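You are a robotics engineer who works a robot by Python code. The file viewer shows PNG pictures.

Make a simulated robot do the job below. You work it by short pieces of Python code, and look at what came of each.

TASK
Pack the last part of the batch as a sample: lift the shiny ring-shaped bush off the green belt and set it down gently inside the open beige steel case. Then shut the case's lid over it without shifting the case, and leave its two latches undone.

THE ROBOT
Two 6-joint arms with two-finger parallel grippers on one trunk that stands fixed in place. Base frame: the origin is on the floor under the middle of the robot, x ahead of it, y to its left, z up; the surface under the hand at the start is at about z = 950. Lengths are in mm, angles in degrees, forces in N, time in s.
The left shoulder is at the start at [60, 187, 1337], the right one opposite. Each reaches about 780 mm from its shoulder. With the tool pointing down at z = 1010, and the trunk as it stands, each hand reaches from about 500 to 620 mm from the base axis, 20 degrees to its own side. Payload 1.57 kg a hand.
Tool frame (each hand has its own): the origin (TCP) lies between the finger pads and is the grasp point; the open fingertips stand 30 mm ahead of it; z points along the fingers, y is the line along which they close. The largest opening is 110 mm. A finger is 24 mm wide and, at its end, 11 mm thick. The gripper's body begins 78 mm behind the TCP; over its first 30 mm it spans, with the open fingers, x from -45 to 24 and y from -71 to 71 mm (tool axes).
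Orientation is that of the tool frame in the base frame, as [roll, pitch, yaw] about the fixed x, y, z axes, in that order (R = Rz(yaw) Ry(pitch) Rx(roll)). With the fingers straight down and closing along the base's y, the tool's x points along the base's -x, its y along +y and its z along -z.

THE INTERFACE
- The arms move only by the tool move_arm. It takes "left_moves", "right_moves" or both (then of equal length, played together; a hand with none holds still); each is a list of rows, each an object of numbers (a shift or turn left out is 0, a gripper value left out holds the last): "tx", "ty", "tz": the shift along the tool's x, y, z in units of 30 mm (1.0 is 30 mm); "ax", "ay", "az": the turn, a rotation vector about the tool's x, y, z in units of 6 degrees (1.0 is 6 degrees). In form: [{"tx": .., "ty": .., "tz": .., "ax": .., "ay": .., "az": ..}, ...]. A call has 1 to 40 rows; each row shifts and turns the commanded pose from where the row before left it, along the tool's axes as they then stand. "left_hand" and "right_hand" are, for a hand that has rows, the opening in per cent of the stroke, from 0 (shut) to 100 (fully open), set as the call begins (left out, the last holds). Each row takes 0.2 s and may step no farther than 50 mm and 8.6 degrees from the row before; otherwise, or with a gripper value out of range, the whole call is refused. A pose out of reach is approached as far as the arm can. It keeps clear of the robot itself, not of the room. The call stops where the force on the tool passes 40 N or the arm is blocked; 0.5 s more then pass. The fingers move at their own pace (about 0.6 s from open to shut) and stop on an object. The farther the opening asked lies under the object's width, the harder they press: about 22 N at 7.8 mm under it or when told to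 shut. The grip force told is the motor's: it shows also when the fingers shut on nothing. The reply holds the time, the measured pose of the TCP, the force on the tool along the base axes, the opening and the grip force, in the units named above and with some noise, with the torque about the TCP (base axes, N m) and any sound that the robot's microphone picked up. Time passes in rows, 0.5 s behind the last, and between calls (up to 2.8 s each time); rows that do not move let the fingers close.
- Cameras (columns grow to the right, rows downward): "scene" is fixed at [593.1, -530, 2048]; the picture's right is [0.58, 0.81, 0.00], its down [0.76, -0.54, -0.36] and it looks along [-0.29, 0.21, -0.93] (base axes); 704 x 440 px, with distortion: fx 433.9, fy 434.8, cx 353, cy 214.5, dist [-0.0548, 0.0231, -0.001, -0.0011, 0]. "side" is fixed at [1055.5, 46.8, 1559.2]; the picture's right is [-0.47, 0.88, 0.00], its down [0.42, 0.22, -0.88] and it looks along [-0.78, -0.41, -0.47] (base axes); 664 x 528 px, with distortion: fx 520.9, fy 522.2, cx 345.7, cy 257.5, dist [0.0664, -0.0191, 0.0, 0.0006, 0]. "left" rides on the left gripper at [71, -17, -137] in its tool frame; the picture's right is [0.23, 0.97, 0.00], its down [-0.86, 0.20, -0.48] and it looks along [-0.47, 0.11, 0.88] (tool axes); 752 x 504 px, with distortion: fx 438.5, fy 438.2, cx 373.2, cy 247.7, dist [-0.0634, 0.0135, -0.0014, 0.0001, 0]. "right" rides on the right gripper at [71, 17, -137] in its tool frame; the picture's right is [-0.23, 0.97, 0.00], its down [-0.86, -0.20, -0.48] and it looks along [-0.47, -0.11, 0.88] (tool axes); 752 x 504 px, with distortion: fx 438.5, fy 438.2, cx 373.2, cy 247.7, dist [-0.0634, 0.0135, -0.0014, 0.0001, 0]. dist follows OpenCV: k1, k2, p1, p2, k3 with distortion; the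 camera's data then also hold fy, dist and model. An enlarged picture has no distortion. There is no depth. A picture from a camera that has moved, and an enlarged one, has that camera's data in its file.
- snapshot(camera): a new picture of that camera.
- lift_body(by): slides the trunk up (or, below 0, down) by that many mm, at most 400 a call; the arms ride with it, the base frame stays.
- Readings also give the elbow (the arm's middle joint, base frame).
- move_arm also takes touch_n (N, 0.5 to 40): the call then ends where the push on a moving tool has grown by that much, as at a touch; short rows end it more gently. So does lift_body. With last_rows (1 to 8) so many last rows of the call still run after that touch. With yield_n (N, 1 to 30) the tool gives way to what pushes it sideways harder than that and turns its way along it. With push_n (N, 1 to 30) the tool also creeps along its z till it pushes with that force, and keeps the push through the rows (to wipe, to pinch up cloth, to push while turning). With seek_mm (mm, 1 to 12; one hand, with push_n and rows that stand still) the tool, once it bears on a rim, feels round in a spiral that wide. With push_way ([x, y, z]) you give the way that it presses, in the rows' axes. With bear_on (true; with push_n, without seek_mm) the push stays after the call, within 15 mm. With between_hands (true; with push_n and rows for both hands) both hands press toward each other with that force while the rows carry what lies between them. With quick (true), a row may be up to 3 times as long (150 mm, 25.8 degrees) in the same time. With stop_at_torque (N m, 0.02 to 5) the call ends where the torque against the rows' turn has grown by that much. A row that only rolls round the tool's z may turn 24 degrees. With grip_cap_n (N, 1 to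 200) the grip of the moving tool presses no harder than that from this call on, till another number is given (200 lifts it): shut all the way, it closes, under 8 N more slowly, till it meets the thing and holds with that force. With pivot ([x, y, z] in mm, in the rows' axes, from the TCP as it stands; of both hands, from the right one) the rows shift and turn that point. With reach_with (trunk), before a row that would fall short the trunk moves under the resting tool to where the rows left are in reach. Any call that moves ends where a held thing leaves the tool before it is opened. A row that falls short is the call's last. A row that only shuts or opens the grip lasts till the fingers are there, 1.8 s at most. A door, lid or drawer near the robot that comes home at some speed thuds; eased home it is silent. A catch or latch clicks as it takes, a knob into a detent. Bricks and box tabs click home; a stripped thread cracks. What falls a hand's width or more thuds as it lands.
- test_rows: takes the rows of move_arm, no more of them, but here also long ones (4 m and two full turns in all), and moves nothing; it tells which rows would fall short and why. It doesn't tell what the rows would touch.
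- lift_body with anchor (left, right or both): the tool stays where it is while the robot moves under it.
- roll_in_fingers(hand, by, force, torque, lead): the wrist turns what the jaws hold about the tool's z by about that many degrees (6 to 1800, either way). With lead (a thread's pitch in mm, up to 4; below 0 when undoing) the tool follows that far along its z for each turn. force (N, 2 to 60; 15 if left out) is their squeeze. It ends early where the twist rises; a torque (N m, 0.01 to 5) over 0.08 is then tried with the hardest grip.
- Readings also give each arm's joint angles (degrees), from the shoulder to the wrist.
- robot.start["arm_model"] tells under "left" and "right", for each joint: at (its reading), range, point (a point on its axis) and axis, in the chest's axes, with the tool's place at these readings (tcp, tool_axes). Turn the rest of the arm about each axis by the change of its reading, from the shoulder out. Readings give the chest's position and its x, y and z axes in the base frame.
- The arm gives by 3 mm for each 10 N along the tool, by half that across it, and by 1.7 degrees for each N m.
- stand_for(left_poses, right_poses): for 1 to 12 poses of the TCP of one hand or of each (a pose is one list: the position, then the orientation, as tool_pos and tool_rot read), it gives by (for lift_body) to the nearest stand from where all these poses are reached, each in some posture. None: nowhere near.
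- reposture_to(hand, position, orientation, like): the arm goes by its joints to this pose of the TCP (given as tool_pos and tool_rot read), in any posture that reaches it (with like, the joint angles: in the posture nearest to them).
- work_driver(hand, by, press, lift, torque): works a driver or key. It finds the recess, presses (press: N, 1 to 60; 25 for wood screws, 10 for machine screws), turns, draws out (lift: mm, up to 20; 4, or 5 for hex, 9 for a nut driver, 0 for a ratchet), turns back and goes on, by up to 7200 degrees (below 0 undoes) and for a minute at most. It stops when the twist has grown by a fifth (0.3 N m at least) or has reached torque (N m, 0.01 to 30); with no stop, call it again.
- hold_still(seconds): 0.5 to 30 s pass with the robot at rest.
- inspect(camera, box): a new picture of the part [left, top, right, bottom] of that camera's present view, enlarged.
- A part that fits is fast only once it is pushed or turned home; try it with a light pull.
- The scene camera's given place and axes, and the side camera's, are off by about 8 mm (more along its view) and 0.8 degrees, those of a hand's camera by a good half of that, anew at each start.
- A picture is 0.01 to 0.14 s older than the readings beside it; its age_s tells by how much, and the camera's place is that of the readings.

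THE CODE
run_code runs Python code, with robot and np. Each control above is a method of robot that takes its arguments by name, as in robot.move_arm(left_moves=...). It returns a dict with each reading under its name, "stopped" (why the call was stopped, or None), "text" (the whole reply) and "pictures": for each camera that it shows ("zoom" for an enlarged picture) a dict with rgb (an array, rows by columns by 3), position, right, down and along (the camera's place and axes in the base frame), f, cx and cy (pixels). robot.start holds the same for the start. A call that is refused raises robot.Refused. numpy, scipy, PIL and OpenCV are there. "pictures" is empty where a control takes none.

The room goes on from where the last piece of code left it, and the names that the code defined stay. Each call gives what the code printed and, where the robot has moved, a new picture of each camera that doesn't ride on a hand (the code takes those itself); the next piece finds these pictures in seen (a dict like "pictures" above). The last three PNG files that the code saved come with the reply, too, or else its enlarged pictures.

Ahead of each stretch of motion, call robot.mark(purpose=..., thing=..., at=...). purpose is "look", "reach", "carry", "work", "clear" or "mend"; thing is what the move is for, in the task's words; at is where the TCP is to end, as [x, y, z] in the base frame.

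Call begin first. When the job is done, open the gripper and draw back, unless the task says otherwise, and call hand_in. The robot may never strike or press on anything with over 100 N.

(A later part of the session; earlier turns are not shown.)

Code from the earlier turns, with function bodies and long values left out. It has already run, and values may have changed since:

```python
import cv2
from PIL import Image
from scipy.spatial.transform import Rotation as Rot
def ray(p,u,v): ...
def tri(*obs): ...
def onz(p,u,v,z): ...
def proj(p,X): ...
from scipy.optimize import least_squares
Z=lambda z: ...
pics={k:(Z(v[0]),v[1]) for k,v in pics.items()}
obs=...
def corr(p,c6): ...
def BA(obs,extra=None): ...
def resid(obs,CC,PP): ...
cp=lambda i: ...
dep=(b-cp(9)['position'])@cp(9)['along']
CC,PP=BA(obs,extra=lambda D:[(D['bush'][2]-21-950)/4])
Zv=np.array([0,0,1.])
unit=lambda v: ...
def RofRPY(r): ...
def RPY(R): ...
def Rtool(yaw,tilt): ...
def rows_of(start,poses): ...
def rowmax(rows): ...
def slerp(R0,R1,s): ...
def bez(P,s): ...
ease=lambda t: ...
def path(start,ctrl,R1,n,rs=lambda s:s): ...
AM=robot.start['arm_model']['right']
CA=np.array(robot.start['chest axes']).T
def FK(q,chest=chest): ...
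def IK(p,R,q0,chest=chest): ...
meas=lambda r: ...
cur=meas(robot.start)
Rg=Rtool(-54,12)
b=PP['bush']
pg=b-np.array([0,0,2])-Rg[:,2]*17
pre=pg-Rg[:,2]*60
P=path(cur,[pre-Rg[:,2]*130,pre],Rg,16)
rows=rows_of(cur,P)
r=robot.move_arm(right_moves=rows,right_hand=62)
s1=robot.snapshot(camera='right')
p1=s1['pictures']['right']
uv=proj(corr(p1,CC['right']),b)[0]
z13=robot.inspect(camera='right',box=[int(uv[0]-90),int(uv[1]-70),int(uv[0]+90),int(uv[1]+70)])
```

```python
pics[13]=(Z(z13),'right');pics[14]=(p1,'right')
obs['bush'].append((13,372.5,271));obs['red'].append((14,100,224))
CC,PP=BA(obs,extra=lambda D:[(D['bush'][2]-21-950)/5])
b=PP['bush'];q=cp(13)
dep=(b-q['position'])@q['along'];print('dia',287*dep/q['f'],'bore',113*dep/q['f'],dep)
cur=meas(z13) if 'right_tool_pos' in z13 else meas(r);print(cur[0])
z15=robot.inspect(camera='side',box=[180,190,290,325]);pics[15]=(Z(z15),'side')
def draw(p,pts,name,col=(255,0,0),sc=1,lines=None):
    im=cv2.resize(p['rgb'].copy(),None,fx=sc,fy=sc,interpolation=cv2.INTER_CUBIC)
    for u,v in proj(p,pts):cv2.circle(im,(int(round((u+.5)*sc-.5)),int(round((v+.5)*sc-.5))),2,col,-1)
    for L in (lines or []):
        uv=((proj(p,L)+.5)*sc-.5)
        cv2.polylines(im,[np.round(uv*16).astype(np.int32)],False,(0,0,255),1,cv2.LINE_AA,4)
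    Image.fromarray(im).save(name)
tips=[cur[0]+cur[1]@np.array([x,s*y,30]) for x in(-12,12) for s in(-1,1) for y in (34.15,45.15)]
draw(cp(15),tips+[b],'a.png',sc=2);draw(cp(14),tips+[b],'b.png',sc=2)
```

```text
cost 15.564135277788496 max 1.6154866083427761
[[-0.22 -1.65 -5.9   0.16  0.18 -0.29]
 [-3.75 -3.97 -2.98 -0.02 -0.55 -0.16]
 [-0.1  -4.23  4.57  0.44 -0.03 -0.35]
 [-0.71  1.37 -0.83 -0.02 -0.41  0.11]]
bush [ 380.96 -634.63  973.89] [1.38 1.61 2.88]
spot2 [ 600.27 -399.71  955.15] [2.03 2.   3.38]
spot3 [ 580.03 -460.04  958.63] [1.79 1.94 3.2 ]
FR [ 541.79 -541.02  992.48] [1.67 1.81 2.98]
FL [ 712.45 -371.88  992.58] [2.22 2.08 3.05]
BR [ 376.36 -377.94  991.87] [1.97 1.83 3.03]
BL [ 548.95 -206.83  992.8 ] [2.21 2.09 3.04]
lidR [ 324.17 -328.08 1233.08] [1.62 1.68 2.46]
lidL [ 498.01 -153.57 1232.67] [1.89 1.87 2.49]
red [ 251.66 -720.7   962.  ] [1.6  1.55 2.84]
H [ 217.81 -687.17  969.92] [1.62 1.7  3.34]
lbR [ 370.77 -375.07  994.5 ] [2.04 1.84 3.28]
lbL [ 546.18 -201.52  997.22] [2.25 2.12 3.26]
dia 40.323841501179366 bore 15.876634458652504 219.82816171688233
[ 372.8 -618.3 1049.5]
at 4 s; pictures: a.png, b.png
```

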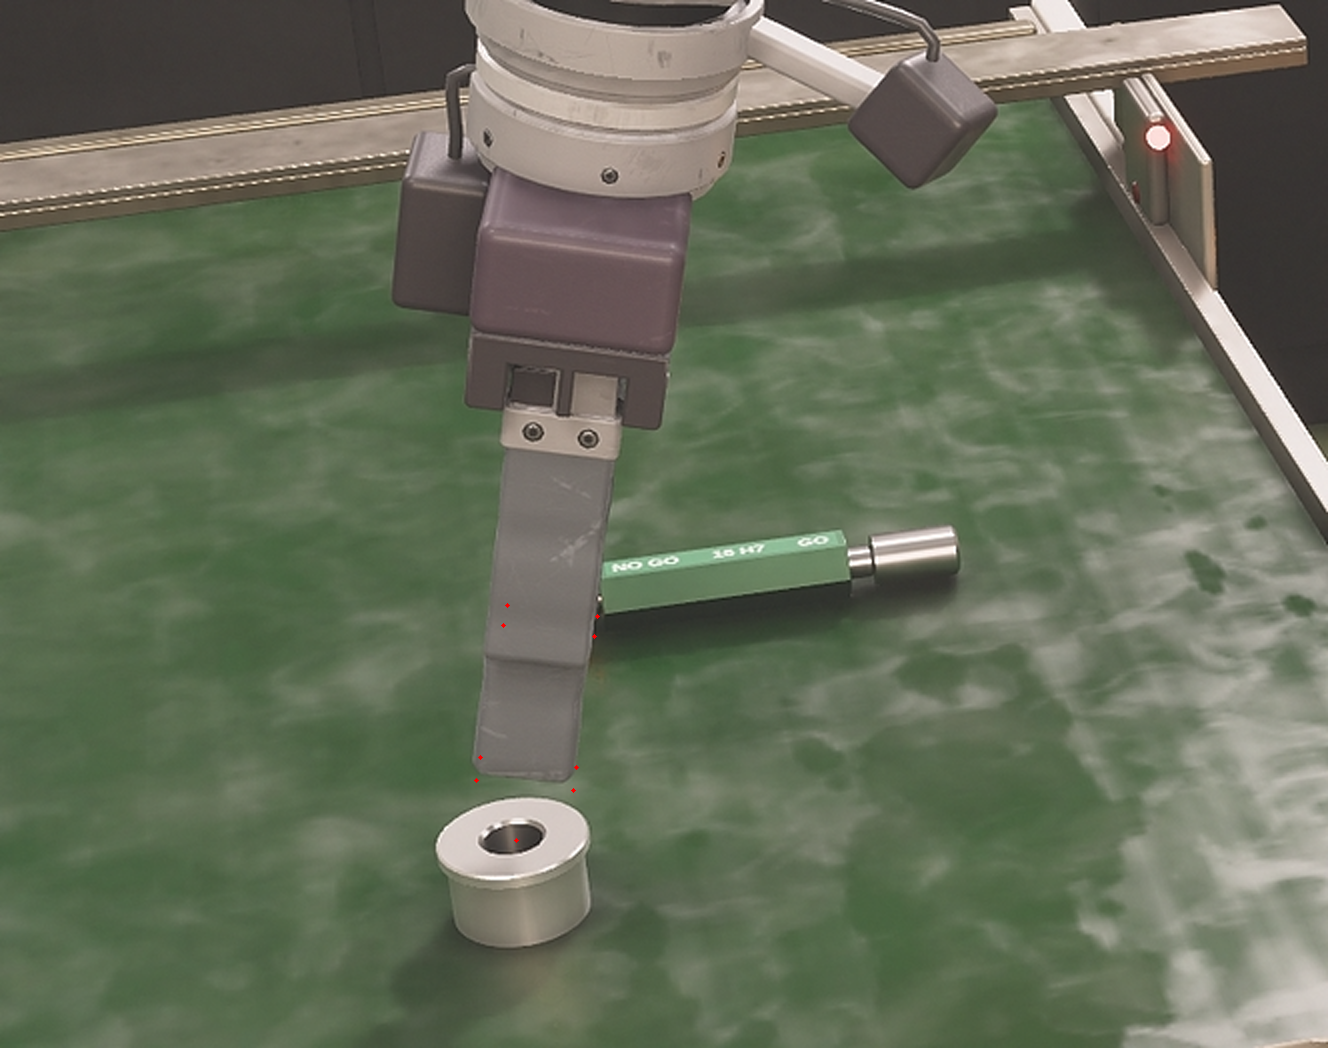

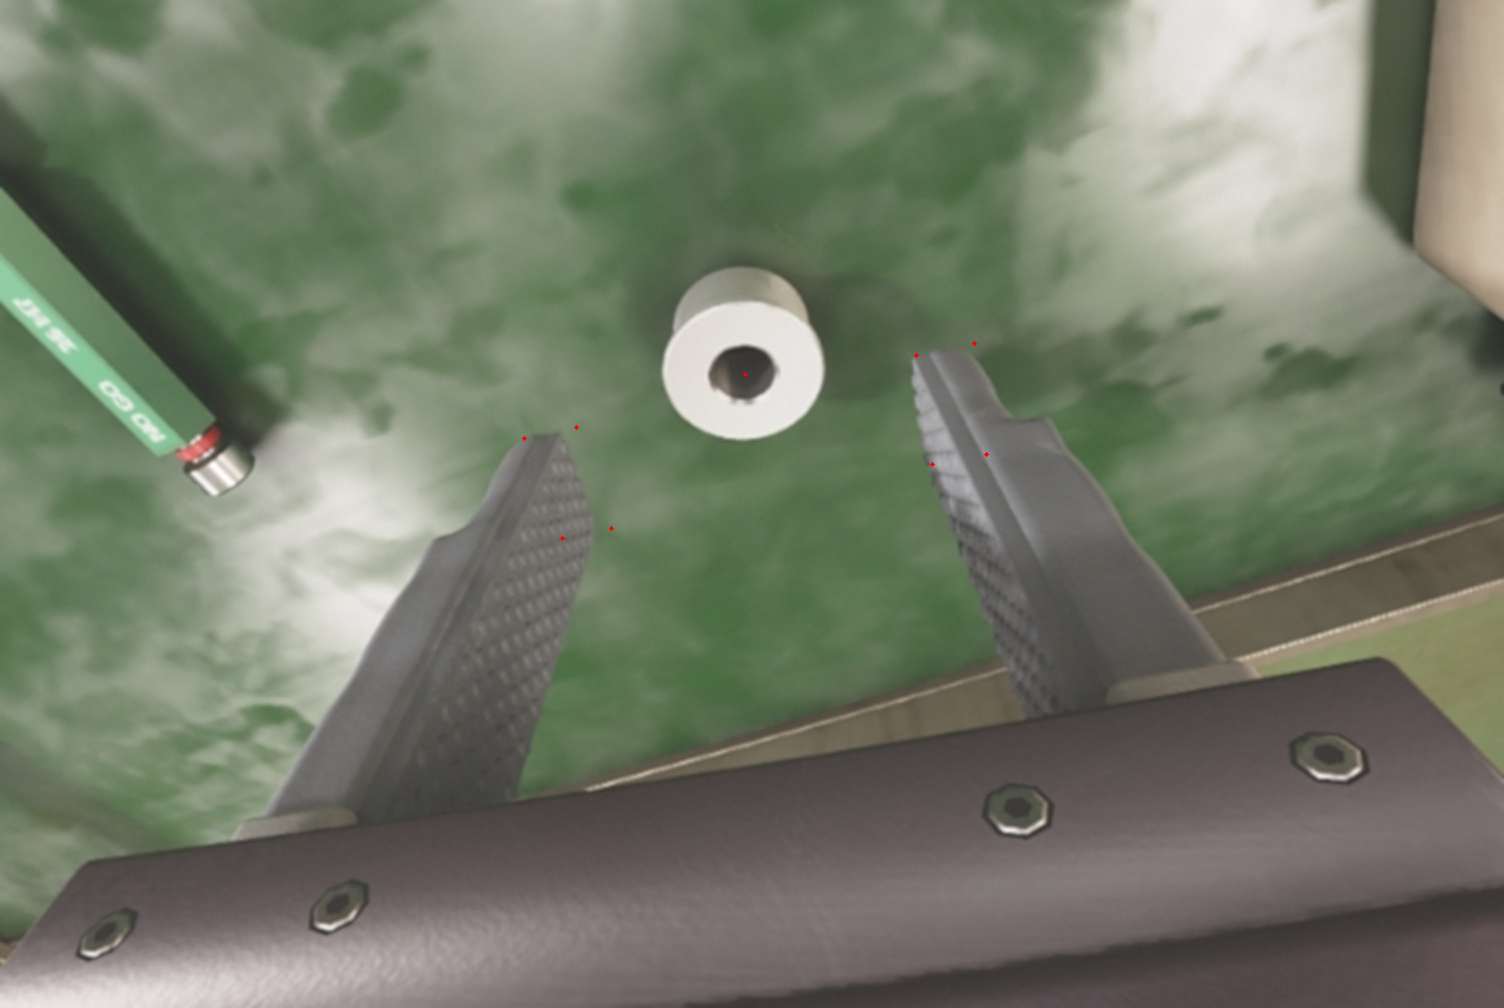

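```python
def show(r):
    print({k:r.get(k) for k in ('time','stopped','right_tool_pos','right_tool_rot','right_wrist_force','right_moment','right_finger_gap','right_grip_force','right_joint angles')})
    for l in r['text'].split('\n'):
        if not l.startswith(('left_','right_','time','trunk','chest','right joints')):print('  >',l)
bb=np.array([381.3,-634.3,973])+Rg[:,1]*0.5
pg=bb-np.array([0,0,2])-Rg[:,2]*16
P=path(cur,[pg],Rg,7)
r=robot.move_arm(right_moves=rows_of(cur,P));show(r)
if r['stopped'] is None and np.linalg.norm(meas(r)[0]-pg)<3.5:
    r=robot.move_arm(right_moves=[{}],right_hand=0);show(r)
s=robot.snapshot(camera='right');Image.fromarray(s['pictures']['right']['rgb']).save('r2.png')
z=robot.inspect(camera='side',box=[180,250,260,325]);Image.fromarray(Z(z)['rgb']).save('s2.png')
```

```text
{'time': 6.1, 'stopped': None, 'right_tool_pos': [379.4, -632.8, 986.3], 'right_tool_rot': [-179.9, 11.8, 125.6], 'right_wrist_force': [-0.5, -0.3, -0.1], 'right_moment': [-0.03, 0.02, 0.0], 'right_finger_gap': 68.3, 'right_grip_force': 0.0, 'right_joint angles': [54.3, 76.9, 0.0, 54.9, -0.1, 36.2, 0.1]}
{'time': 7.2, 'stopped': None, 'right_tool_pos': [379.5, -632.4, 986.0], 'right_tool_rot': [-179.9, 12.2, 125.9], 'right_wrist_force': [-0.2, -0.4, 1.3], 'right_moment': [-0.05, 0.04, 0.03], 'right_finger_gap': 40.3, 'right_grip_force': 22.1, 'right_joint angles': [54.2, 76.8, 0.0, 55.4, -0.1, 35.7, 0.0]}
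at 7 s; pictures: scene, side, r2.png, s2.png
```

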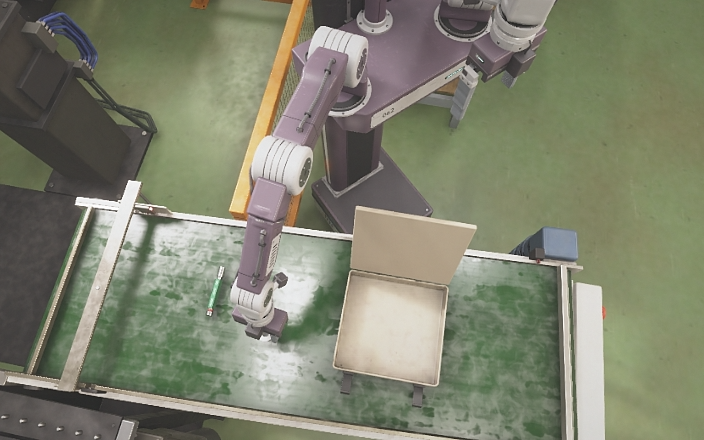

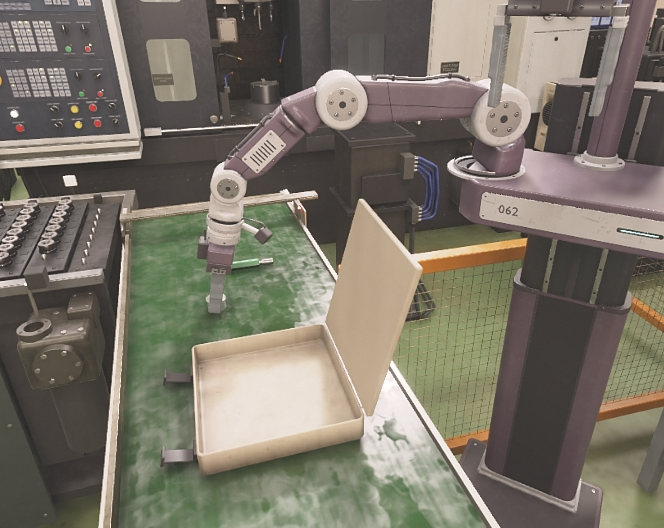

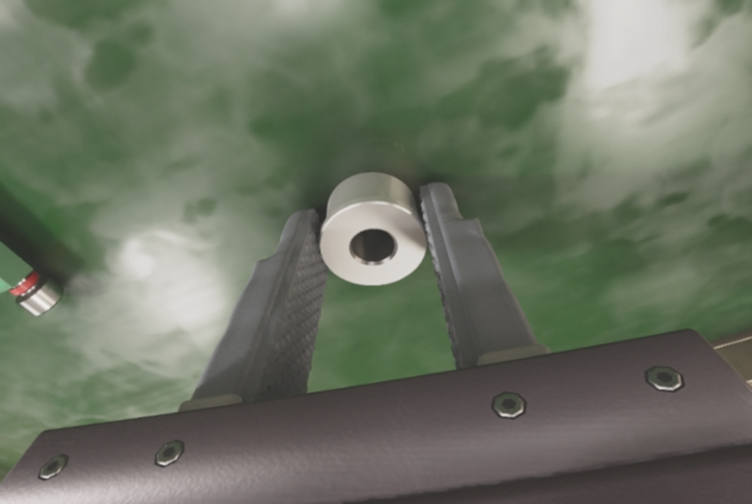

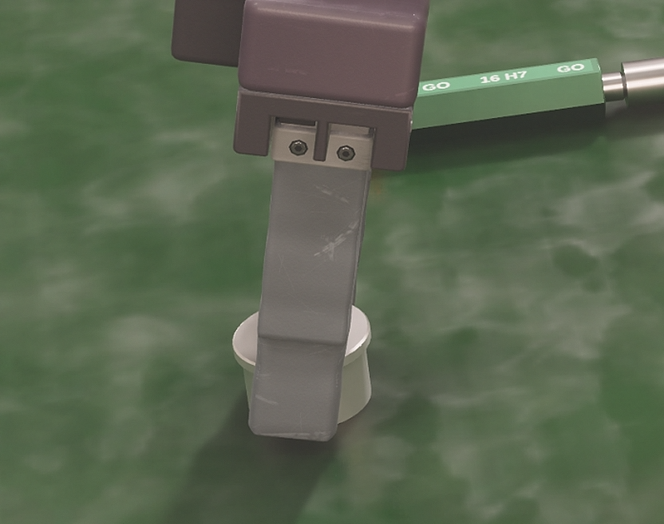

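```python
U=(PP['FL']-PP['FR'])+(PP['BL']-PP['BR'])+(PP['lidL']-PP['lidR']);U[2]=0;U=unit(U)
F=np.cross(U,Zv);Cc=np.mean([PP[k] for k in('FR','FL','BR','BL')],0)
CF=np.stack([F,U,Zv],1)
loc=lambda X:(np.array(X)-Cc)@CF
glob=lambda x:Cc+np.array(x,float)@CF.T
print(U,F,Cc)
for k in('FR','FL','BR','BL','lidR','lidL','lbR','lbL'):print(k,loc(PP[k]))
HG=np.array([-122.,0,1]);LW=125;LL=247;LT=13
def lid_axes(th):
    t=np.radians(th);return np.array([np.cos(t),0,np.sin(t)]),np.array([-np.sin(t),0,np.cos(t)])
def lid_dist(X,th):
    rr,nn=lid_axes(th);x=loc(X)-HG;c=np.stack([x@rr-LL/2,x[:,1],x@nn-LT/2],1)
    d=np.abs(c)-[LL/2,LW,LT/2];return np.linalg.norm(np.maximum(d,0),axis=1)+np.minimum(d.max(1),0)
def box(x,y,z,n=5):return np.array([[a,b_,c] for a in np.linspace(*x,n) for b_ in np.linspace(*y,n) for c in np.linspace(*z,n)])
def parts(p,R,gap,q):
    W=lambda L:p+L@R.T
    J=FK(q)[2];seg=lambda a,b_:np.linspace(a,b_,12)
    return {'f+':(W(np.r_[box((-12,12),(gap/2,gap/2+11),(0,30),7),box((-13,13),(gap/2,gap/2+22),(-78,0))]),0),
    'f-':(W(np.r_[box((-12,12),(-gap/2,-gap/2-11),(0,30),7),box((-13,13),(-gap/2,-gap/2-22),(-78,0))]),0),
    'body':(W(box((-45,26),(-72,72),(-135,-78))),0),'cam':(W(np.array([[80,19,-152.]])),27),'wrist':(W(seg([0,0,-135.],[0,0,-243.])),42),
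    'fore':(np.r_[seg(J[3],J[4]),seg(J[4],J[5])],40),'elbow':(np.array([J[3]]),58),'upper':(seg(J[1],J[3]),45)}
def check(P,gap,q,th=104.5,every=1):
    for k,(p,R) in enumerate(P):
        q,e=IK(p,R,q);t=th[k] if np.ndim(th) else th;g=gap[k] if np.ndim(gap) else gap
        if k%every==0 or k==len(P)-1:
            print(k,np.round(loc(p)),np.round(q[[0,1,3,4,5,6]]),round(e,1),{n:int(round(lid_dist(X,t).min()-rad)) for n,(X,rad) in parts(p,R,g,q).items()})
    return q
cur=meas(r);rgrip=r
Rp=Rtool(0,12);pp=glob([10,-25,0]);pp[2]=986.3+3+12
P=path(cur,[cur[0]+[0,0,115],pp+[0,0,125],pp],Rp,16);rows=rows_of(cur,P);print(rowmax(rows),pp)
qp=check(P,40,r['right_joint angles'])
print(robot.test_rows(right_moves=rows)['text'])
```

```text
[0.71 0.71 0.  ] [ 0.71 -0.71  0.  ] [ 544.89 -374.42  992.43]
FR [ 115.89 -119.74    0.04]
FL [116.42 120.54   0.15]
BR [-116.4  -121.92   -0.56]
BL [-115.9   121.12    0.37]
lidR [-188.56 -123.73  240.65]
lidL [-189.59  122.59  240.23]
lbR [-122.38 -123.86    2.07]
lbL [-121.62  122.9     4.79]
(np.float64(39.15351169476933), np.float64(5.047453404761092)) [ 534.23 -399.14 1001.3 ]
0 [  66. -299.   -3.] [54. 77. 54.  0. 37. -1.] 0.0 {'f+': 219, 'f-': 254, 'body': 195, 'cam': 151, 'wrist': 211, 'fore': 147, 'elbow': 131, 'upper': 142}
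1 [  66. -298.    8.] [54. 75. 55.  1. 37. -3.] 0.0 {'f+': 219, 'f-': 255, 'body': 195, 'cam': 153, 'wrist': 212, 'fore': 153, 'elbow': 138, 'upper': 149}
2 [  65. -293.   23.] [54. 72. 58.  2. 37. -6.] 0.0 {'f+': 217, 'f-': 254, 'body': 192, 'cam': 154, 'wrist': 211, 'fore': 161, 'elbow': 148, 'upper': 157}
3 [  62. -281.   41.] [53. 69. 61.  2. 38. -9.] 0.0 {'f+': 210, 'f-': 249, 'body': 186, 'cam': 151, 'wrist': 207, 'fore': 170, 'elbow': 159, 'upper': 166}
4 [  58. -262.   58.] [ 51.  65.  65.   3.  37. -12.] 0.0 {'f+': 198, 'f-': 237, 'body': 176, 'cam': 142, 'wrist': 197, 'fore': 172, 'elbow': 169, 'upper': 175}
5 [  53. -234.   74.] [ 49.  62.  69.   4.  37. -15.] 0.0 {'f+': 183, 'f-': 220, 'body': 161, 'cam': 127, 'wrist': 182, 'fore': 168, 'elbow': 178, 'upper': 181}
6 [  46. -200.   85.] [ 45.  59.  73.   4.  37. -16.] 0.0 {'f+': 166, 'f-': 199, 'body': 147, 'cam': 109, 'wrist': 165, 'fore': 161, 'elbow': 184, 'upper': 186}
7 [  38. -162.   91.] [ 41.  57.  75.   5.  36. -17.] 0.0 {'f+': 153, 'f-': 180, 'body': 135, 'cam': 89, 'wrist': 148, 'fore': 151, 'elbow': 187, 'upper': 188}
8 [  30. -124.   91.] [ 37.  56.  76.   5.  36. -19.] 0.0 {'f+': 142, 'f-': 166, 'body': 123, 'cam': 74, 'wrist': 136, 'fore': 141, 'elbow': 184, 'upper': 186}
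9 [ 23. -90.  84.] [ 33.  57.  76.   6.  35. -20.] 0.0 {'f+': 131, 'f-': 158, 'body': 111, 'cam': 65, 'wrist': 128, 'fore': 132, 'elbow': 177, 'upper': 180}
10 [ 18. -62.  72.] [ 30.  59.  75.   6.  35. -22.] 0.0 {'f+': 120, 'f-': 151, 'body': 99, 'cam': 59, 'wrist': 121, 'fore': 122, 'elbow': 167, 'upper': 172}
11 [ 14. -43.  57.] [ 28.  62.  73.   7.  34. -25.] 0.0 {'f+': 110, 'f-': 145, 'body': 89, 'cam': 55, 'wrist': 114, 'fore': 111, 'elbow': 153, 'upper': 161}
12 [ 11. -32.  40.] [ 27.  65.  71.   8.  33. -28.] 0.0 {'f+': 102, 'f-': 141, 'body': 81, 'cam': 52, 'wrist': 109, 'fore': 100, 'elbow': 139, 'upper': 149}
13 [ 10. -26.  24.] [ 27.  68.  69.   9.  33. -31.] 0.0 {'f+': 97, 'f-': 138, 'body': 75, 'cam': 49, 'wrist': 105, 'fore': 92, 'elbow': 126, 'upper': 138}
14 [ 10. -25.  13.] [ 27.  70.  68.  10.  32. -34.] 0.0 {'f+': 94, 'f-': 137, 'body': 71, 'cam': 48, 'wrist': 103, 'fore': 86, 'elbow': 117, 'upper': 129}
15 [ 10. -25.   9.] [ 27.  70.  67.  10.  32. -35.] 0.0 {'f+': 93, 'f-': 137, 'body': 70, 'cam': 48, 'wrist': 102, 'fore': 84, 'elbow': 113, 'upper': 126}
every row is in reach
at 7 s; pictures: scene, side
```

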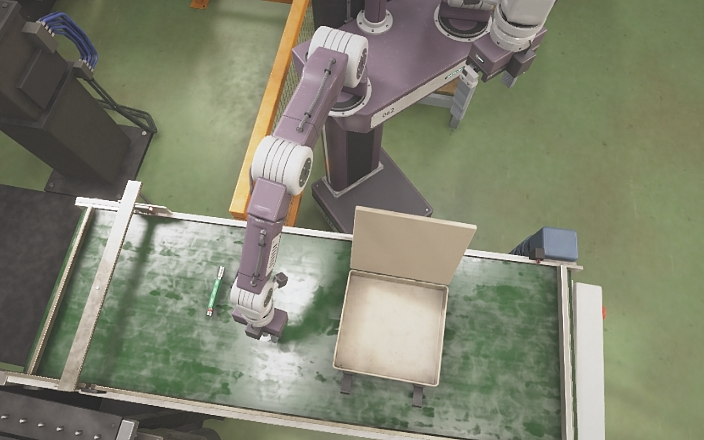

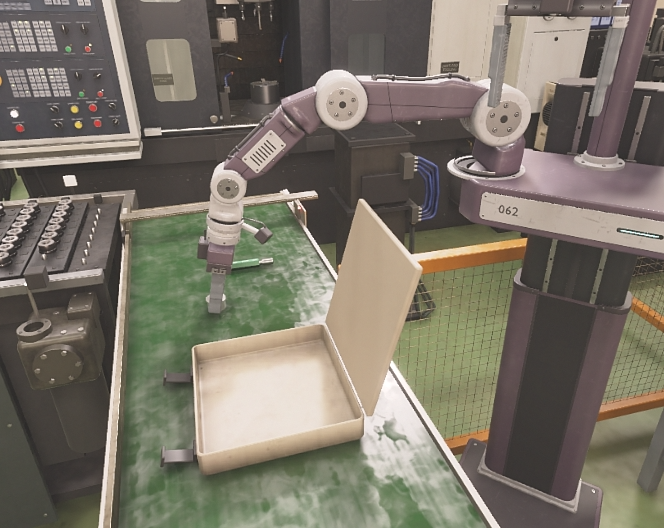

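```python
robot.mark(purpose='carry',thing='shiny ring-shaped bush',at=[float(pp[0]),float(pp[1]),990.])
r=robot.move_arm(right_moves=rows);show(r)
s3=robot.snapshot(camera='right');Image.fromarray(s3['pictures']['right']['rgb']).save('r3.png')
z16=robot.inspect(camera='side',box=[205,320,325,440]);Image.fromarray(Z(z16)['rgb']).save('s3.png')
```

```text
{'time': 10.8, 'stopped': None, 'right_tool_pos': [533.8, -397.7, 1001.1], 'right_tool_rot': [179.7, 11.7, 179.7], 'right_wrist_force': [0.3, -1.0, -2.0], 'right_moment': [0.01, 0.0, 0.0], 'right_finger_gap': 40.3, 'right_grip_force': 22.2, 'right_joint angles': [26.4, 69.3, 0.0, 68.8, 10.3, 31.6, -34.5]}
at 11 s; pictures: scene, side, r3.png, s3.png
```

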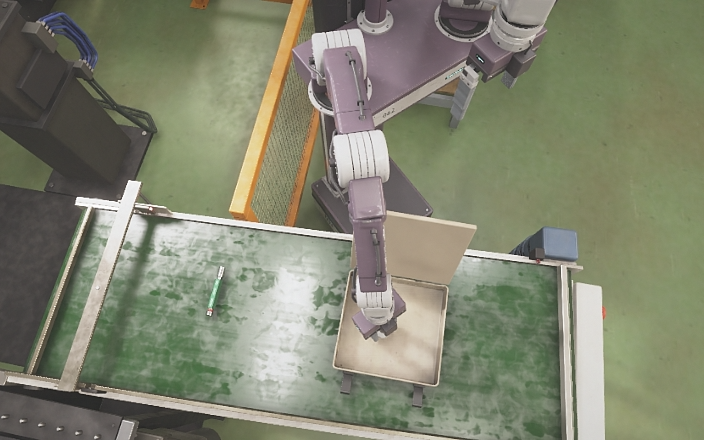

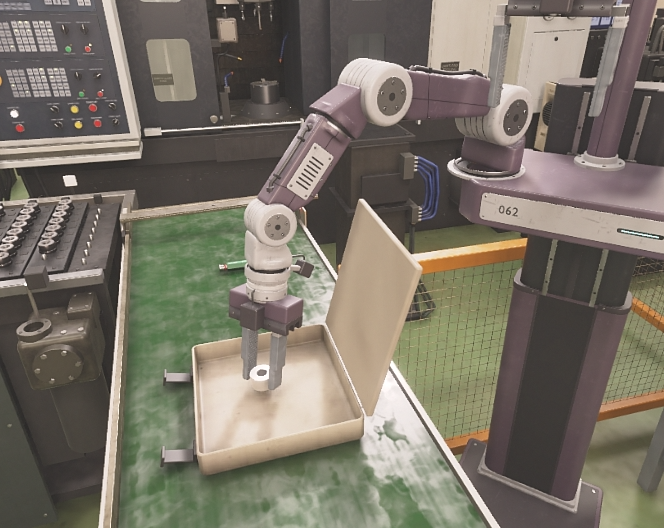

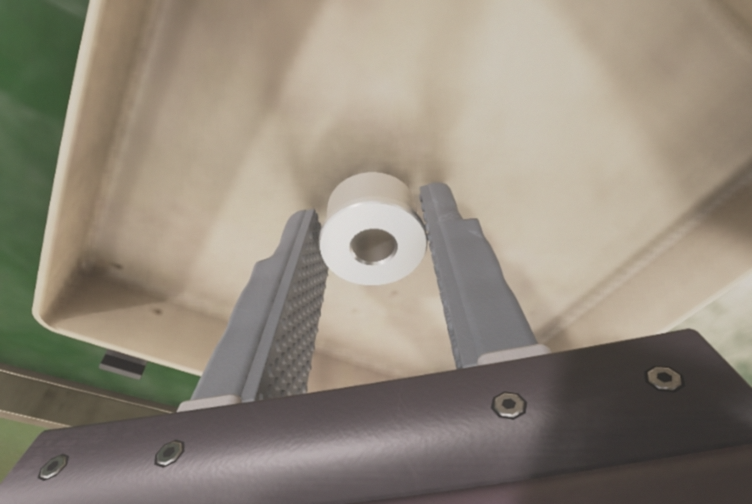

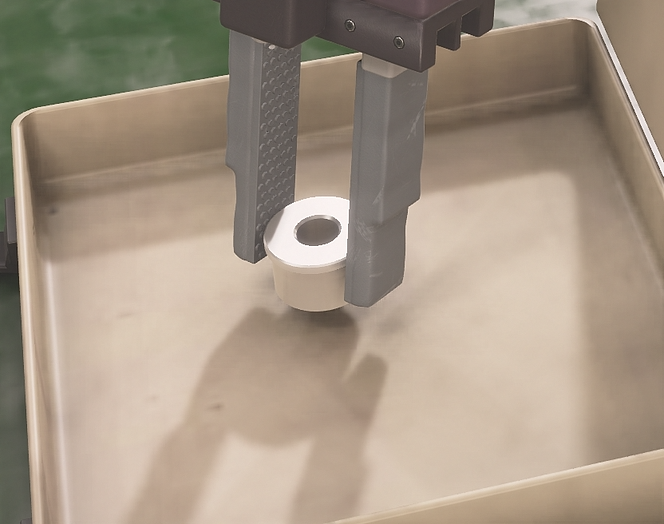

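```python
rhov=r;cur=meas(r)
dz=np.cumsum([3,3,2,1.5,1.5,1.5,1.5,1.5,1.5])
P=[(cur[0]-Zv*d,cur[1]) for d in dz]
r=robot.move_arm(right_moves=rows_of(cur,P),touch_n=2.5);show(r)
s4=robot.snapshot(camera='right');Image.fromarray(s4['pictures']['right']['rgb']).save('r4.png')
z17=robot.inspect(camera='side',box=[205,320,325,440]);Image.fromarray(Z(z17)['rgb']).save('s4.png')
```

```text
{'time': 12.6, 'stopped': "stopped in row 7 (right hand): the force on the tool changed by as much as was asked; the commanded pose now lies on the row's line, as far along as the tool got", 'right_tool_pos': [534.4, -398.8, 990.3], 'right_tool_rot': [179.7, 11.8, 179.6], 'right_wrist_force': [0.2, 0.5, -1.9], 'right_moment': [-0.04, 0.04, -0.01], 'right_finger_gap': 40.3, 'right_grip_force': 22.0, 'right_joint angles': [26.4, 71.3, 0.0, 67.4, 10.4, 31.1, -34.6]}
  > stopped in row 7 (right hand): the force on the tool changed by as much as was asked; the commanded pose now lies on the row's line, as far along as the tool got
at 13 s; pictures: scene, side, r4.png, s4.png
```

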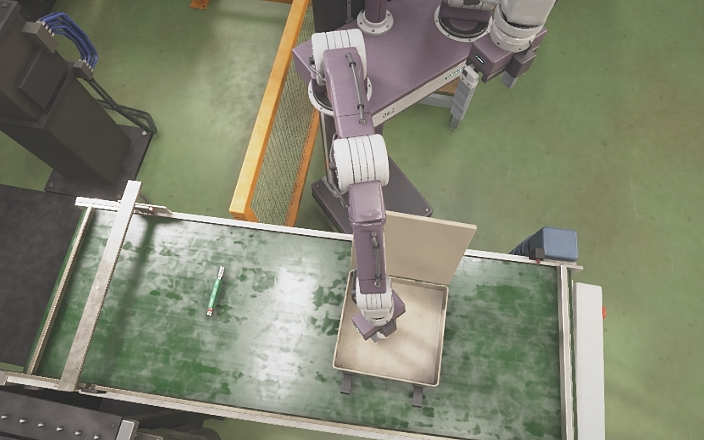

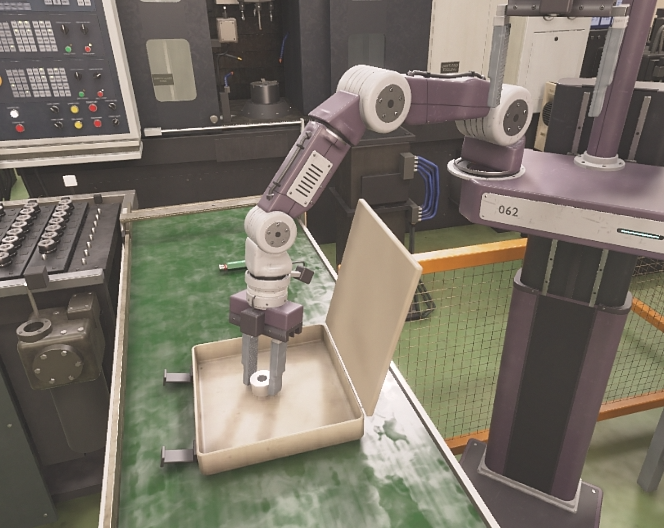

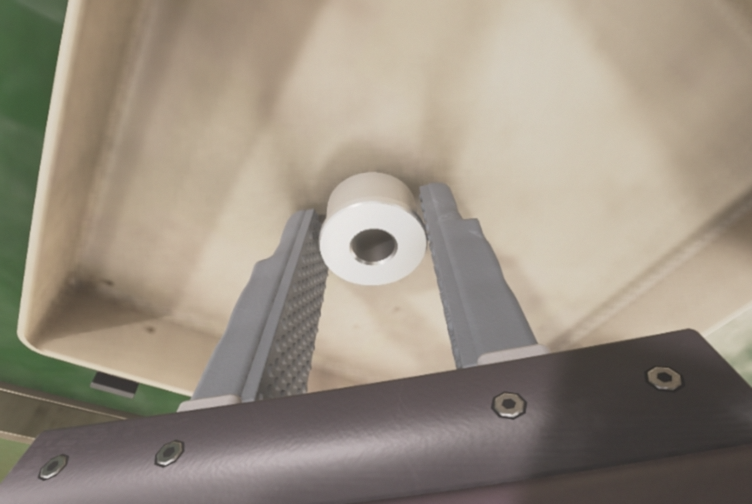

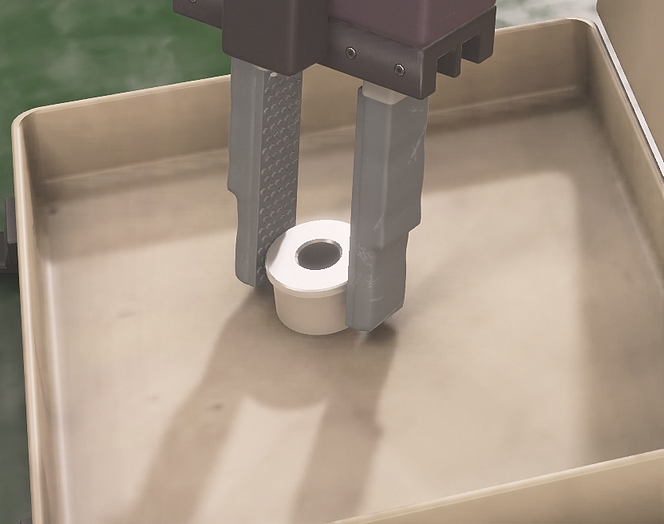

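```python
rset=r;cur=meas(r)
GAP=38;RHO=185;TH0=104.3
def cage(th,s,yoff,zdir=(0.24,0.745,-0.625),rho=RHO,gap=GAP):
    # yoff: distance of lid's inner corner above the lower finger's inner face; s: tip beyond that corner
    rr,nn=lid_axes(th);z=unit(zdir);y=unit(np.cross(rr,z));x=np.cross(y,z)
    E=HG+rho*rr+np.array([0,-LW,0])
    p=E+y*(gap/2-yoff)+z*(s-30)
    return glob(p),CF@np.stack([x,y,z],1)
def play(th,s,zdir=(0.24,0.745,-0.625),gap=GAP):
    rr,nn=lid_axes(th);z=unit(zdir);y=unit(np.cross(rr,z));x=np.cross(y,z)
    return gap-(LT-s*(z@nn)+12*abs(x@nn))/(y@nn)
for th in (104,95,87,70,50,30,10,0):print(th,round(play(th,24),1),round(play(th,18),1))
pin,Rin=cage(TH0,24,10)
ppre=pin-U*45
P=path(cur,[cur[0]+[0,0,150],ppre+F*110-U*50,ppre],Rin,16,rs=lambda s:ease(s));rows=rows_of(cur,P);print(rowmax(rows))
q=check(P,62,r['right_joint angles'],th=TH0)
ths=np.linspace(TH0,0,12);P2=[cage(t,np.interp(t,[0,TH0],[18,24]),0.) for t in ths]
q2=check(P2,GAP,q,th=ths)
print(robot.test_rows(right_moves=rows_of(cur,P+P2))['text'])
```

```text
104 22.1 22.6
95 18.1 19.3
87 14.5 16.3
70 7.1 10.2
50 0.6 5.0
30 -1.7 3.6
10 -1.7 3.6
0 -0.9 4.0
(np.float64(34.58237785614077), np.float64(8.153566174486402))
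0 [ 10. -25.   3.] [ 27.  71.  66.  10.  32. -34.] 0.0 {'f+': 85, 'f-': 143, 'body': 68, 'cam': 46, 'wrist': 100, 'fore': 80, 'elbow': 107, 'upper': 120}
1 [  9. -26.  17.] [ 27.  69.  68.  10.  33. -35.] 0.0 {'f+': 86, 'f-': 145, 'body': 71, 'cam': 49, 'wrist': 103, 'fore': 87, 'elbow': 119, 'upper': 132}
2 [  8. -29.  36.] [ 27.  65.  72.  12.  32. -37.] 0.0 {'f+': 89, 'f-': 147, 'body': 74, 'cam': 52, 'wrist': 105, 'fore': 97, 'elbow': 139, 'upper': 149}
3 [  4. -37.  60.] [ 29.  60.  78.  15.  31. -43.] 0.0 {'f+': 90, 'f-': 149, 'body': 74, 'cam': 53, 'wrist': 105, 'fore': 107, 'elbow': 164, 'upper': 170}
4 [ -2. -51.  85.] [ 31.  54.  85.  22.  28. -55.] 0.0 {'f+': 89, 'f-': 151, 'body': 70, 'cam': 51, 'wrist': 102, 'fore': 112, 'elbow': 193, 'upper': 193}
5 [-12. -70. 108.] [ 35.  48.  94.  35.  26. -75.] 0.0 {'f+': 83, 'f-': 150, 'body': 61, 'cam': 55, 'wrist': 93, 'fore': 111, 'elbow': 224, 'upper': 214}
6 [-26. -93. 129.] [  41.   43.  102.   51.   27. -100.] 0.0 {'f+': 72, 'f-': 144, 'body': 47, 'cam': 73, 'wrist': 81, 'fore': 115, 'elbow': 251, 'upper': 231}
7 [ -43. -118.  146.] [  48.   39.  109.   63.   32. -124.] 0.0 {'f+': 57, 'f-': 136, 'body': 38, 'cam': 102, 'wrist': 77, 'fore': 130, 'elbow': 274, 'upper': 243}
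8 [ -63. -141.  159.] [  55.   37.  114.   68.   39. -141.] 0.0 {'f+': 43, 'f-': 125, 'body': 36, 'cam': 133, 'wrist': 83, 'fore': 153, 'elbow': 292, 'upper': 250}
9 [ -85. -160.  169.] [  62.   36.  117.   68.   46. -154.] 0.0 {'f+': 32, 'f-': 112, 'body': 35, 'cam': 159, 'wrist': 95, 'fore': 177, 'elbow': 304, 'upper': 255}
10 [-107. -174.  175.] [  68.   36.  120.   67.   52. -163.] 0.0 {'f+': 24, 'f-': 96, 'body': 57, 'cam': 178, 'wrist': 106, 'fore': 196, 'elbow': 314, 'upper': 259}
11 [-129. -180.  179.] [  72.   35.  122.   66.   55. -169.] 0.0 {'f+': 20, 'f-': 78, 'body': 75, 'cam': 189, 'wrist': 113, 'fore': 208, 'elbow': 322, 'upper': 261}
12 [-148. -181.  181.] [  74.   34.  125.   64.   57. -172.] 3.7 {'f+': 22, 'f-': 61, 'body': 82, 'cam': 192, 'wrist': 115, 'fore': 215, 'elbow': 328, 'upper': 262}
13 [-164. -179.  182.] [  74.   33.  127.   63.   57. -172.] 9.5 {'f+': 23, 'f-': 47, 'body': 84, 'cam': 191, 'wrist': 114, 'fore': 216, 'elbow': 333, 'upper': 264}
14 [-174. -175.  182.] [  74.   32.  129.   62.   57. -172.] 12.9 {'f+': 26, 'f-': 36, 'body': 83, 'cam': 189, 'wrist': 112, 'fore': 215, 'elbow': 337, 'upper': 264}
15 [-178. -174.  182.] [  74.   31.  129.   62.   57. -172.] 14.0 {'f+': 28, 'f-': 33, 'body': 82, 'cam': 188, 'wrist': 110, 'fore': 214, 'elbow': 338, 'upper': 265}
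0 [-187. -127.  179.] [  66.   28.  135.   69.   53. -172.] 20.6 {'f+': 22, 'f-': 0, 'body': 42, 'cam': 145, 'wrist': 67, 'fore': 174, 'elbow': 334, 'upper': 264}
1 [-157. -125.  188.] [  65.   31.  133.   76.   54. -166.] 0.0 {'f+': 18, 'f-': 0, 'body': 43, 'cam': 145, 'wrist': 67, 'fore': 172, 'elbow': 332, 'upper': 289}
2 [-126. -123.  191.] [  63.   33.  126.   74.   54. -148.] 0.0 {'f+': 13, 'f-': 0, 'body': 45, 'cam': 145, 'wrist': 69, 'fore': 174, 'elbow': 336, 'upper': 316}
3 [ -95. -122.  189.] [  61.   37.  118.   73.   55. -132.] 0.0 {'f+': 9, 'f-': 0, 'body': 47, 'cam': 146, 'wrist': 73, 'fore': 177, 'elbow': 343, 'upper': 340}
4 [ -65. -121.  182.] [  59.   41.  110.   72.   55. -118.] 0.0 {'f+': 6, 'f-': 0, 'body': 52, 'cam': 147, 'wrist': 77, 'fore': 182, 'elbow': 351, 'upper': 359}
5 [ -36. -120.  170.] [  58.   46.  101.   70.   56. -106.] 0.0 {'f+': 3, 'f-': 0, 'body': 57, 'cam': 147, 'wrist': 83, 'fore': 187, 'elbow': 360, 'upper': 373}
6 [ -10. -120.  153.] [ 57.  52.  93.  69.  56. -95.] 0.0 {'f+': 2, 'f-': 0, 'body': 63, 'cam': 145, 'wrist': 88, 'fore': 193, 'elbow': 370, 'upper': 383}
7 [  13. -120.  132.] [ 57.  59.  84.  68.  57. -84.] 0.0 {'f+': 1, 'f-': 0, 'body': 70, 'cam': 141, 'wrist': 92, 'fore': 200, 'elbow': 378, 'upper': 391}
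8 [  31. -120.  108.] [ 56.  65.  76.  67.  57. -75.] 0.0 {'f+': 2, 'f-': 0, 'body': 76, 'cam': 136, 'wrist': 94, 'fore': 204, 'elbow': 374, 'upper': 387}
9 [  46. -120.   81.] [ 56.  72.  67.  67.  58. -66.] 0.0 {'f+': 2, 'f-': 0, 'body': 80, 'cam': 128, 'wrist': 95, 'fore': 205, 'elbow': 357, 'upper': 370}
10 [  55. -121.   53.] [ 56.  79.  59.  66.  58. -57.] 0.0 {'f+': 2, 'f-': 0, 'body': 77, 'cam': 118, 'wrist': 95, 'fore': 204, 'elbow': 328, 'upper': 341}
11 [  60. -122.   23.] [ 56.  86.  50.  65.  59. -48.] 0.0 {'f+': 3, 'f-': 0, 'body': 73, 'cam': 108, 'wrist': 93, 'fore': 199, 'elbow': 297, 'upper': 310}
right hand would fall short: row 13, 14, 15, 16, 17, 18 (row 13: joint 6 at its end (1 is at the shoulder); short by 5.0 mm and 1.0 degrees; another posture of the arm reaches the last pose; with reach_with the robot looks for a place from which the rows are in reach)
at 13 s; pictures: scene, side
```

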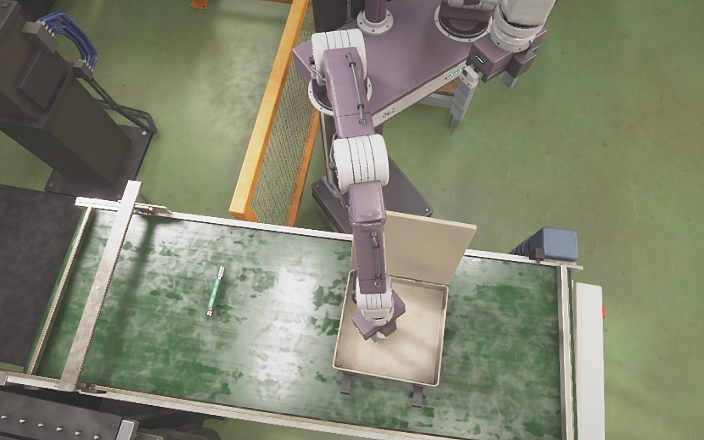

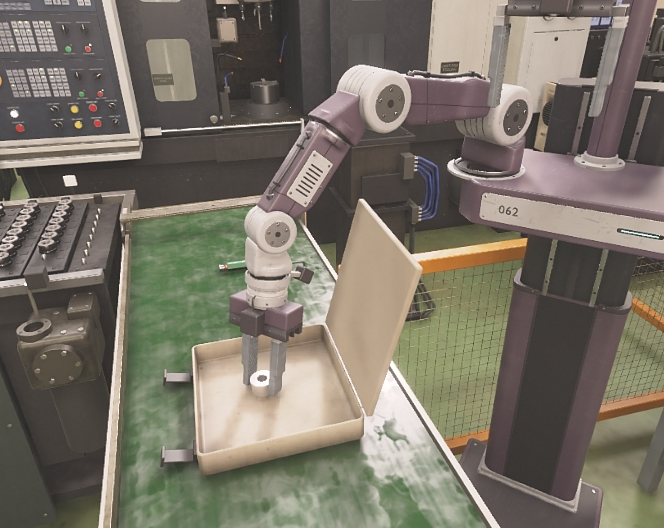

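```python
for zd in [(0.24,0.745,-0.625),(0.1,0.745,-0.65),(0.0,0.75,-0.65),(0.2,0.55,-0.8),(0.1,0.6,-0.8),(0.1,0.9,-0.4),(0.0,0.9,-0.4),(0.05,0.82,-0.57)]:
    o=[]
    for off in (45,0):
        p_,R_=cage(TH0,24,10,zd);qq,e=IK(p_-U*off,R_,q);o.append((np.round(qq[[0,1,3,4,5,6]]),round(e,1)))
    print(zd,o,round(np.degrees(np.arcsin(unit(zd)@lid_axes(TH0)[1]))))
```

```text
(0.24, 0.745, -0.625) [(array([  74.,   31.,  129.,   62.,   57., -172.]), np.float64(14.0)), (array([  66.,   29.,  134.,   70.,   53., -172.]), np.float64(17.1))] -4
(0.1, 0.745, -0.65) [(array([  72.,   34.,  123.,   54.,   60., -172.]), np.float64(6.2)), (array([  64.,   32.,  127.,   61.,   56., -172.]), np.float64(7.8))] 4
(0.0, 0.75, -0.65) [(array([  71.,   36.,  118.,   49.,   64., -172.]), np.float64(2.6)), (array([  64.,   34.,  122.,   55.,   60., -172.]), np.float64(3.1))] 9
(0.2, 0.55, -0.8) [(array([  66.,   22.,  135.,   61.,   43., -169.]), np.float64(0.0)), (array([  57.,   20.,  138.,   70.,   39., -169.]), np.float64(0.0))] 0
(0.1, 0.6, -0.8) [(array([  67.,   26.,  128.,   52.,   49., -169.]), np.float64(0.0)), (array([  58.,   24.,  131.,   59.,   45., -168.]), np.float64(0.0))] 6
(0.1, 0.9, -0.4) [(array([  77.,   47.,  113.,   54.,   75., -172.]), np.float64(21.6)), (array([  70.,   44.,  118.,   60.,   72., -172.]), np.float64(26.3))] 0
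(0.0, 0.9, -0.4) [(array([  76.,   49.,  108.,   51.,   78., -172.]), np.float64(16.0)), (array([  69.,   47.,  113.,   56.,   75., -172.]), np.float64(19.9))] 6
(0.05, 0.82, -0.57) [(array([  74.,   40.,  117.,   52.,   67., -172.]), np.float64(9.7)), (array([  66.,   37.,  122.,   58.,   63., -172.]), np.float64(11.9))] 5
at 13 s; pictures: none, as the robot has not moved
```

```python
ZD0=np.array([0.14,0.64,-0.755]);ZD1=np.array([0.22,0.76,-0.61])
def ori(th):
    w=ease(np.clip(th/TH0,0,1));z=unit(ZD1*(1-w)+ZD0*w+np.array([-0.17,0.06,0.03])*np.sin(np.pi*np.clip(th/TH0,0,1))**2)
    tho=th-12*(max(th,0)/TH0)**3
    y=unit(np.cross(lid_axes(tho)[0],z));return np.stack([np.cross(y,z),y,z],1)
gx,gz=np.meshgrid(np.linspace(-12,12,25),np.linspace(-30,30,241));FACE=np.stack([gx.ravel(),0*gx.ravel(),gz.ravel()],1)
def span(pl,Rl,th):
    # extent of the lid along the tool's y, within the fingers' outline
    rr,nn=lid_axes(th);M=np.stack([rr,[0,1,0],nn],1)
    O=(pl+FACE@Rl.T-HG)@M;d=Rl[:,1]@M;d=np.where(np.abs(d)<1e-9,1e-9,d)
    t0=(np.array([0,-LW,0])-O)/d;t1=(np.array([LL,LW,LT])-O)/d
    a=np.minimum(t0,t1).max(1);b_=np.maximum(t0,t1).min(1);m=a<b_
    return (a[m].min(),b_[m].max()) if m.any() else (np.nan,np.nan)
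def cage2(th,s,frac,gap=GAP):
    # frac 0: lid on the lower finger, 1: lid against the upper finger
    Rl=ori(th);E=HG+RHO*lid_axes(th)[0]+np.array([0,-LW,0]);p=E+Rl[:,2]*(s-30)
    lo,hi=span(p,Rl,th);pl=gap-(hi-lo)
    p=p+Rl[:,1]*(lo+gap/2-frac*pl)
    return (glob(p),CF@Rl),pl
sfun=lambda t:np.interp(t,[0,40,TH0],[18,18,28])
ths=np.linspace(TH0,0,12);o=[cage2(t,sfun(t),0.5) for t in ths];P2=[a for a,_ in o];print(np.round([b_ for _,b_ in o],1))
pin,Rin=P2[0];ppre=pin-U*48
P=path(cur,[cur[0]+[0,0,150],ppre+F*110-U*50,ppre],Rin,15);rows=rows_of(cur,P);print(rowmax(rows))
q=check(P,56,r['right_joint angles'],th=TH0)
q2=check(P2,GAP,q,th=ths)
print(robot.test_rows(right_moves=rows_of(cur,P+P2))['text'])
for p_,R_ in P[:6]:print(loc(p_+R_[:,2]*30))
```

```text
[15.6 15.8 14.  12.9 11.9 10.7  9.2  7.6  6.   5.8  5.1  5.1]
(np.float64(36.41381776676305), np.float64(4.597841754201337))
0 [ 10. -25.   4.] [ 27.  71.  67.  11.  32. -36.] 0.0 {'f+': 87, 'f-': 141, 'body': 68, 'cam': 46, 'wrist': 100, 'fore': 80, 'elbow': 109, 'upper': 122}
1 [  9. -26.  19.] [ 27.  68.  70.  13.  31. -39.] 0.0 {'f+': 88, 'f-': 144, 'body': 70, 'cam': 49, 'wrist': 103, 'fore': 88, 'elbow': 123, 'upper': 135}
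2 [  8. -31.  41.] [ 29.  64.  74.  17.  31. -45.] 0.0 {'f+': 90, 'f-': 147, 'body': 72, 'cam': 53, 'wrist': 105, 'fore': 98, 'elbow': 145, 'upper': 154}
3 [  3. -41.  67.] [ 31.  58.  80.  22.  30. -54.] 0.0 {'f+': 92, 'f-': 148, 'body': 72, 'cam': 55, 'wrist': 105, 'fore': 109, 'elbow': 171, 'upper': 176}
4 [ -4. -57.  93.] [ 34.  53.  87.  29.  30. -66.] 0.0 {'f+': 90, 'f-': 149, 'body': 69, 'cam': 58, 'wrist': 103, 'fore': 116, 'elbow': 200, 'upper': 198}
5 [-16. -79. 117.] [ 38.  47.  93.  36.  31. -80.] 0.0 {'f+': 83, 'f-': 145, 'body': 62, 'cam': 68, 'wrist': 96, 'fore': 123, 'elbow': 228, 'upper': 217}
6 [ -32. -105.  137.] [ 43.  42.  99.  43.  33. -94.] 0.0 {'f+': 72, 'f-': 137, 'body': 50, 'cam': 87, 'wrist': 89, 'fore': 133, 'elbow': 255, 'upper': 233}
7 [ -51. -130.  154.] [  49.   38.  105.   48.   37. -107.] 0.0 {'f+': 57, 'f-': 125, 'body': 44, 'cam': 111, 'wrist': 86, 'fore': 150, 'elbow': 278, 'upper': 245}
8 [ -73. -153.  165.] [  54.   35.  110.   51.   41. -118.] 0.0 {'f+': 42, 'f-': 112, 'body': 42, 'cam': 136, 'wrist': 91, 'fore': 168, 'elbow': 298, 'upper': 253}
9 [ -97. -170.  173.] [  59.   32.  114.   53.   44. -128.] 0.0 {'f+': 32, 'f-': 99, 'body': 39, 'cam': 156, 'wrist': 97, 'fore': 183, 'elbow': 313, 'upper': 258}
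10 [-120. -179.  178.] [  63.   31.  119.   54.   47. -136.] 0.0 {'f+': 21, 'f-': 83, 'body': 52, 'cam': 170, 'wrist': 102, 'fore': 194, 'elbow': 324, 'upper': 261}
11 [-141. -181.  180.] [  66.   29.  122.   55.   49. -143.] 0.0 {'f+': 20, 'f-': 65, 'body': 63, 'cam': 177, 'wrist': 104, 'fore': 200, 'elbow': 332, 'upper': 263}
12 [-159. -179.  181.] [  68.   28.  126.   56.   50. -148.] 0.0 {'f+': 21, 'f-': 49, 'body': 69, 'cam': 179, 'wrist': 103, 'fore': 201, 'elbow': 338, 'upper': 265}
13 [-170. -175.  182.] [  69.   28.  128.   57.   50. -152.] 0.0 {'f+': 22, 'f-': 38, 'body': 69, 'cam': 178, 'wrist': 101, 'fore': 201, 'elbow': 341, 'upper': 265}
14 [-174. -173.  182.] [  69.   27.  129.   57.   50. -153.] 0.0 {'f+': 24, 'f-': 33, 'body': 69, 'cam': 177, 'wrist': 100, 'fore': 200, 'elbow': 342, 'upper': 265}
0 [-174. -125.  182.] [  60.   26.  133.   66.   46. -153.] 0.0 {'f+': 7, 'f-': 8, 'body': 34, 'cam': 130, 'wrist': 55, 'fore': 161, 'elbow': 336, 'upper': 264}
1 [-146. -125.  189.] [  59.   28.  125.   61.   49. -137.] 0.0 {'f+': 8, 'f-': 8, 'body': 35, 'cam': 131, 'wrist': 56, 'fore': 162, 'elbow': 333, 'upper': 290}
2 [-117. -125.  191.] [  58.   33.  115.   57.   53. -123.] 0.0 {'f+': 7, 'f-': 7, 'body': 37, 'cam': 135, 'wrist': 59, 'fore': 165, 'elbow': 330, 'upper': 313}
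3 [ -87. -125.  188.] [  58.   39.  104.   54.   59. -111.] 0.0 {'f+': 6, 'f-': 6, 'body': 40, 'cam': 139, 'wrist': 63, 'fore': 169, 'elbow': 326, 'upper': 328}
4 [ -58. -126.  181.] [  58.   47.   92.   52.   65. -100.] 0.0 {'f+': 5, 'f-': 6, 'body': 44, 'cam': 144, 'wrist': 68, 'fore': 173, 'elbow': 322, 'upper': 335}
5 [ -31. -126.  169.] [ 57.  54.  80.  52.  69. -89.] 0.0 {'f+': 5, 'f-': 5, 'body': 49, 'cam': 147, 'wrist': 74, 'fore': 179, 'elbow': 323, 'upper': 336}
6 [  -6. -126.  153.] [ 57.  61.  71.  53.  71. -79.] 0.0 {'f+': 4, 'f-': 5, 'body': 55, 'cam': 149, 'wrist': 81, 'fore': 186, 'elbow': 331, 'upper': 344}
7 [  16. -126.  132.] [ 57.  67.  63.  55.  71. -70.] 0.0 {'f+': 3, 'f-': 4, 'body': 63, 'cam': 149, 'wrist': 89, 'fore': 194, 'elbow': 341, 'upper': 354}
8 [  33. -125.  108.] [ 57.  72.  59.  57.  68. -63.] 0.0 {'f+': 2, 'f-': 3, 'body': 71, 'cam': 144, 'wrist': 94, 'fore': 202, 'elbow': 343, 'upper': 356}
9 [  47. -124.   80.] [ 57.  77.  56.  60.  65. -58.] 0.0 {'f+': 2, 'f-': 3, 'body': 80, 'cam': 134, 'wrist': 97, 'fore': 207, 'elbow': 335, 'upper': 348}
10 [  56. -124.   51.] [ 57.  82.  52.  63.  63. -53.] 0.0 {'f+': 2, 'f-': 3, 'body': 79, 'cam': 122, 'wrist': 96, 'fore': 205, 'elbow': 315, 'upper': 328}
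11 [  60. -124.   21.] [ 57.  89.  45.  63.  62. -45.] 0.0 {'f+': 2, 'f-': 3, 'body': 74, 'cam': 110, 'wrist': 93, 'fore': 201, 'elbow': 286, 'upper': 299}
every row is in reach
[ 14.16 -20.1  -25.78]
[ 13.86 -20.81 -10.29]
[ 12.27 -24.53  11.99]
[  8.27 -33.39  37.81]
[  0.88 -48.41  64.23]
[-10.55 -69.02  88.85]
at 13 s; pictures: scene, side
```

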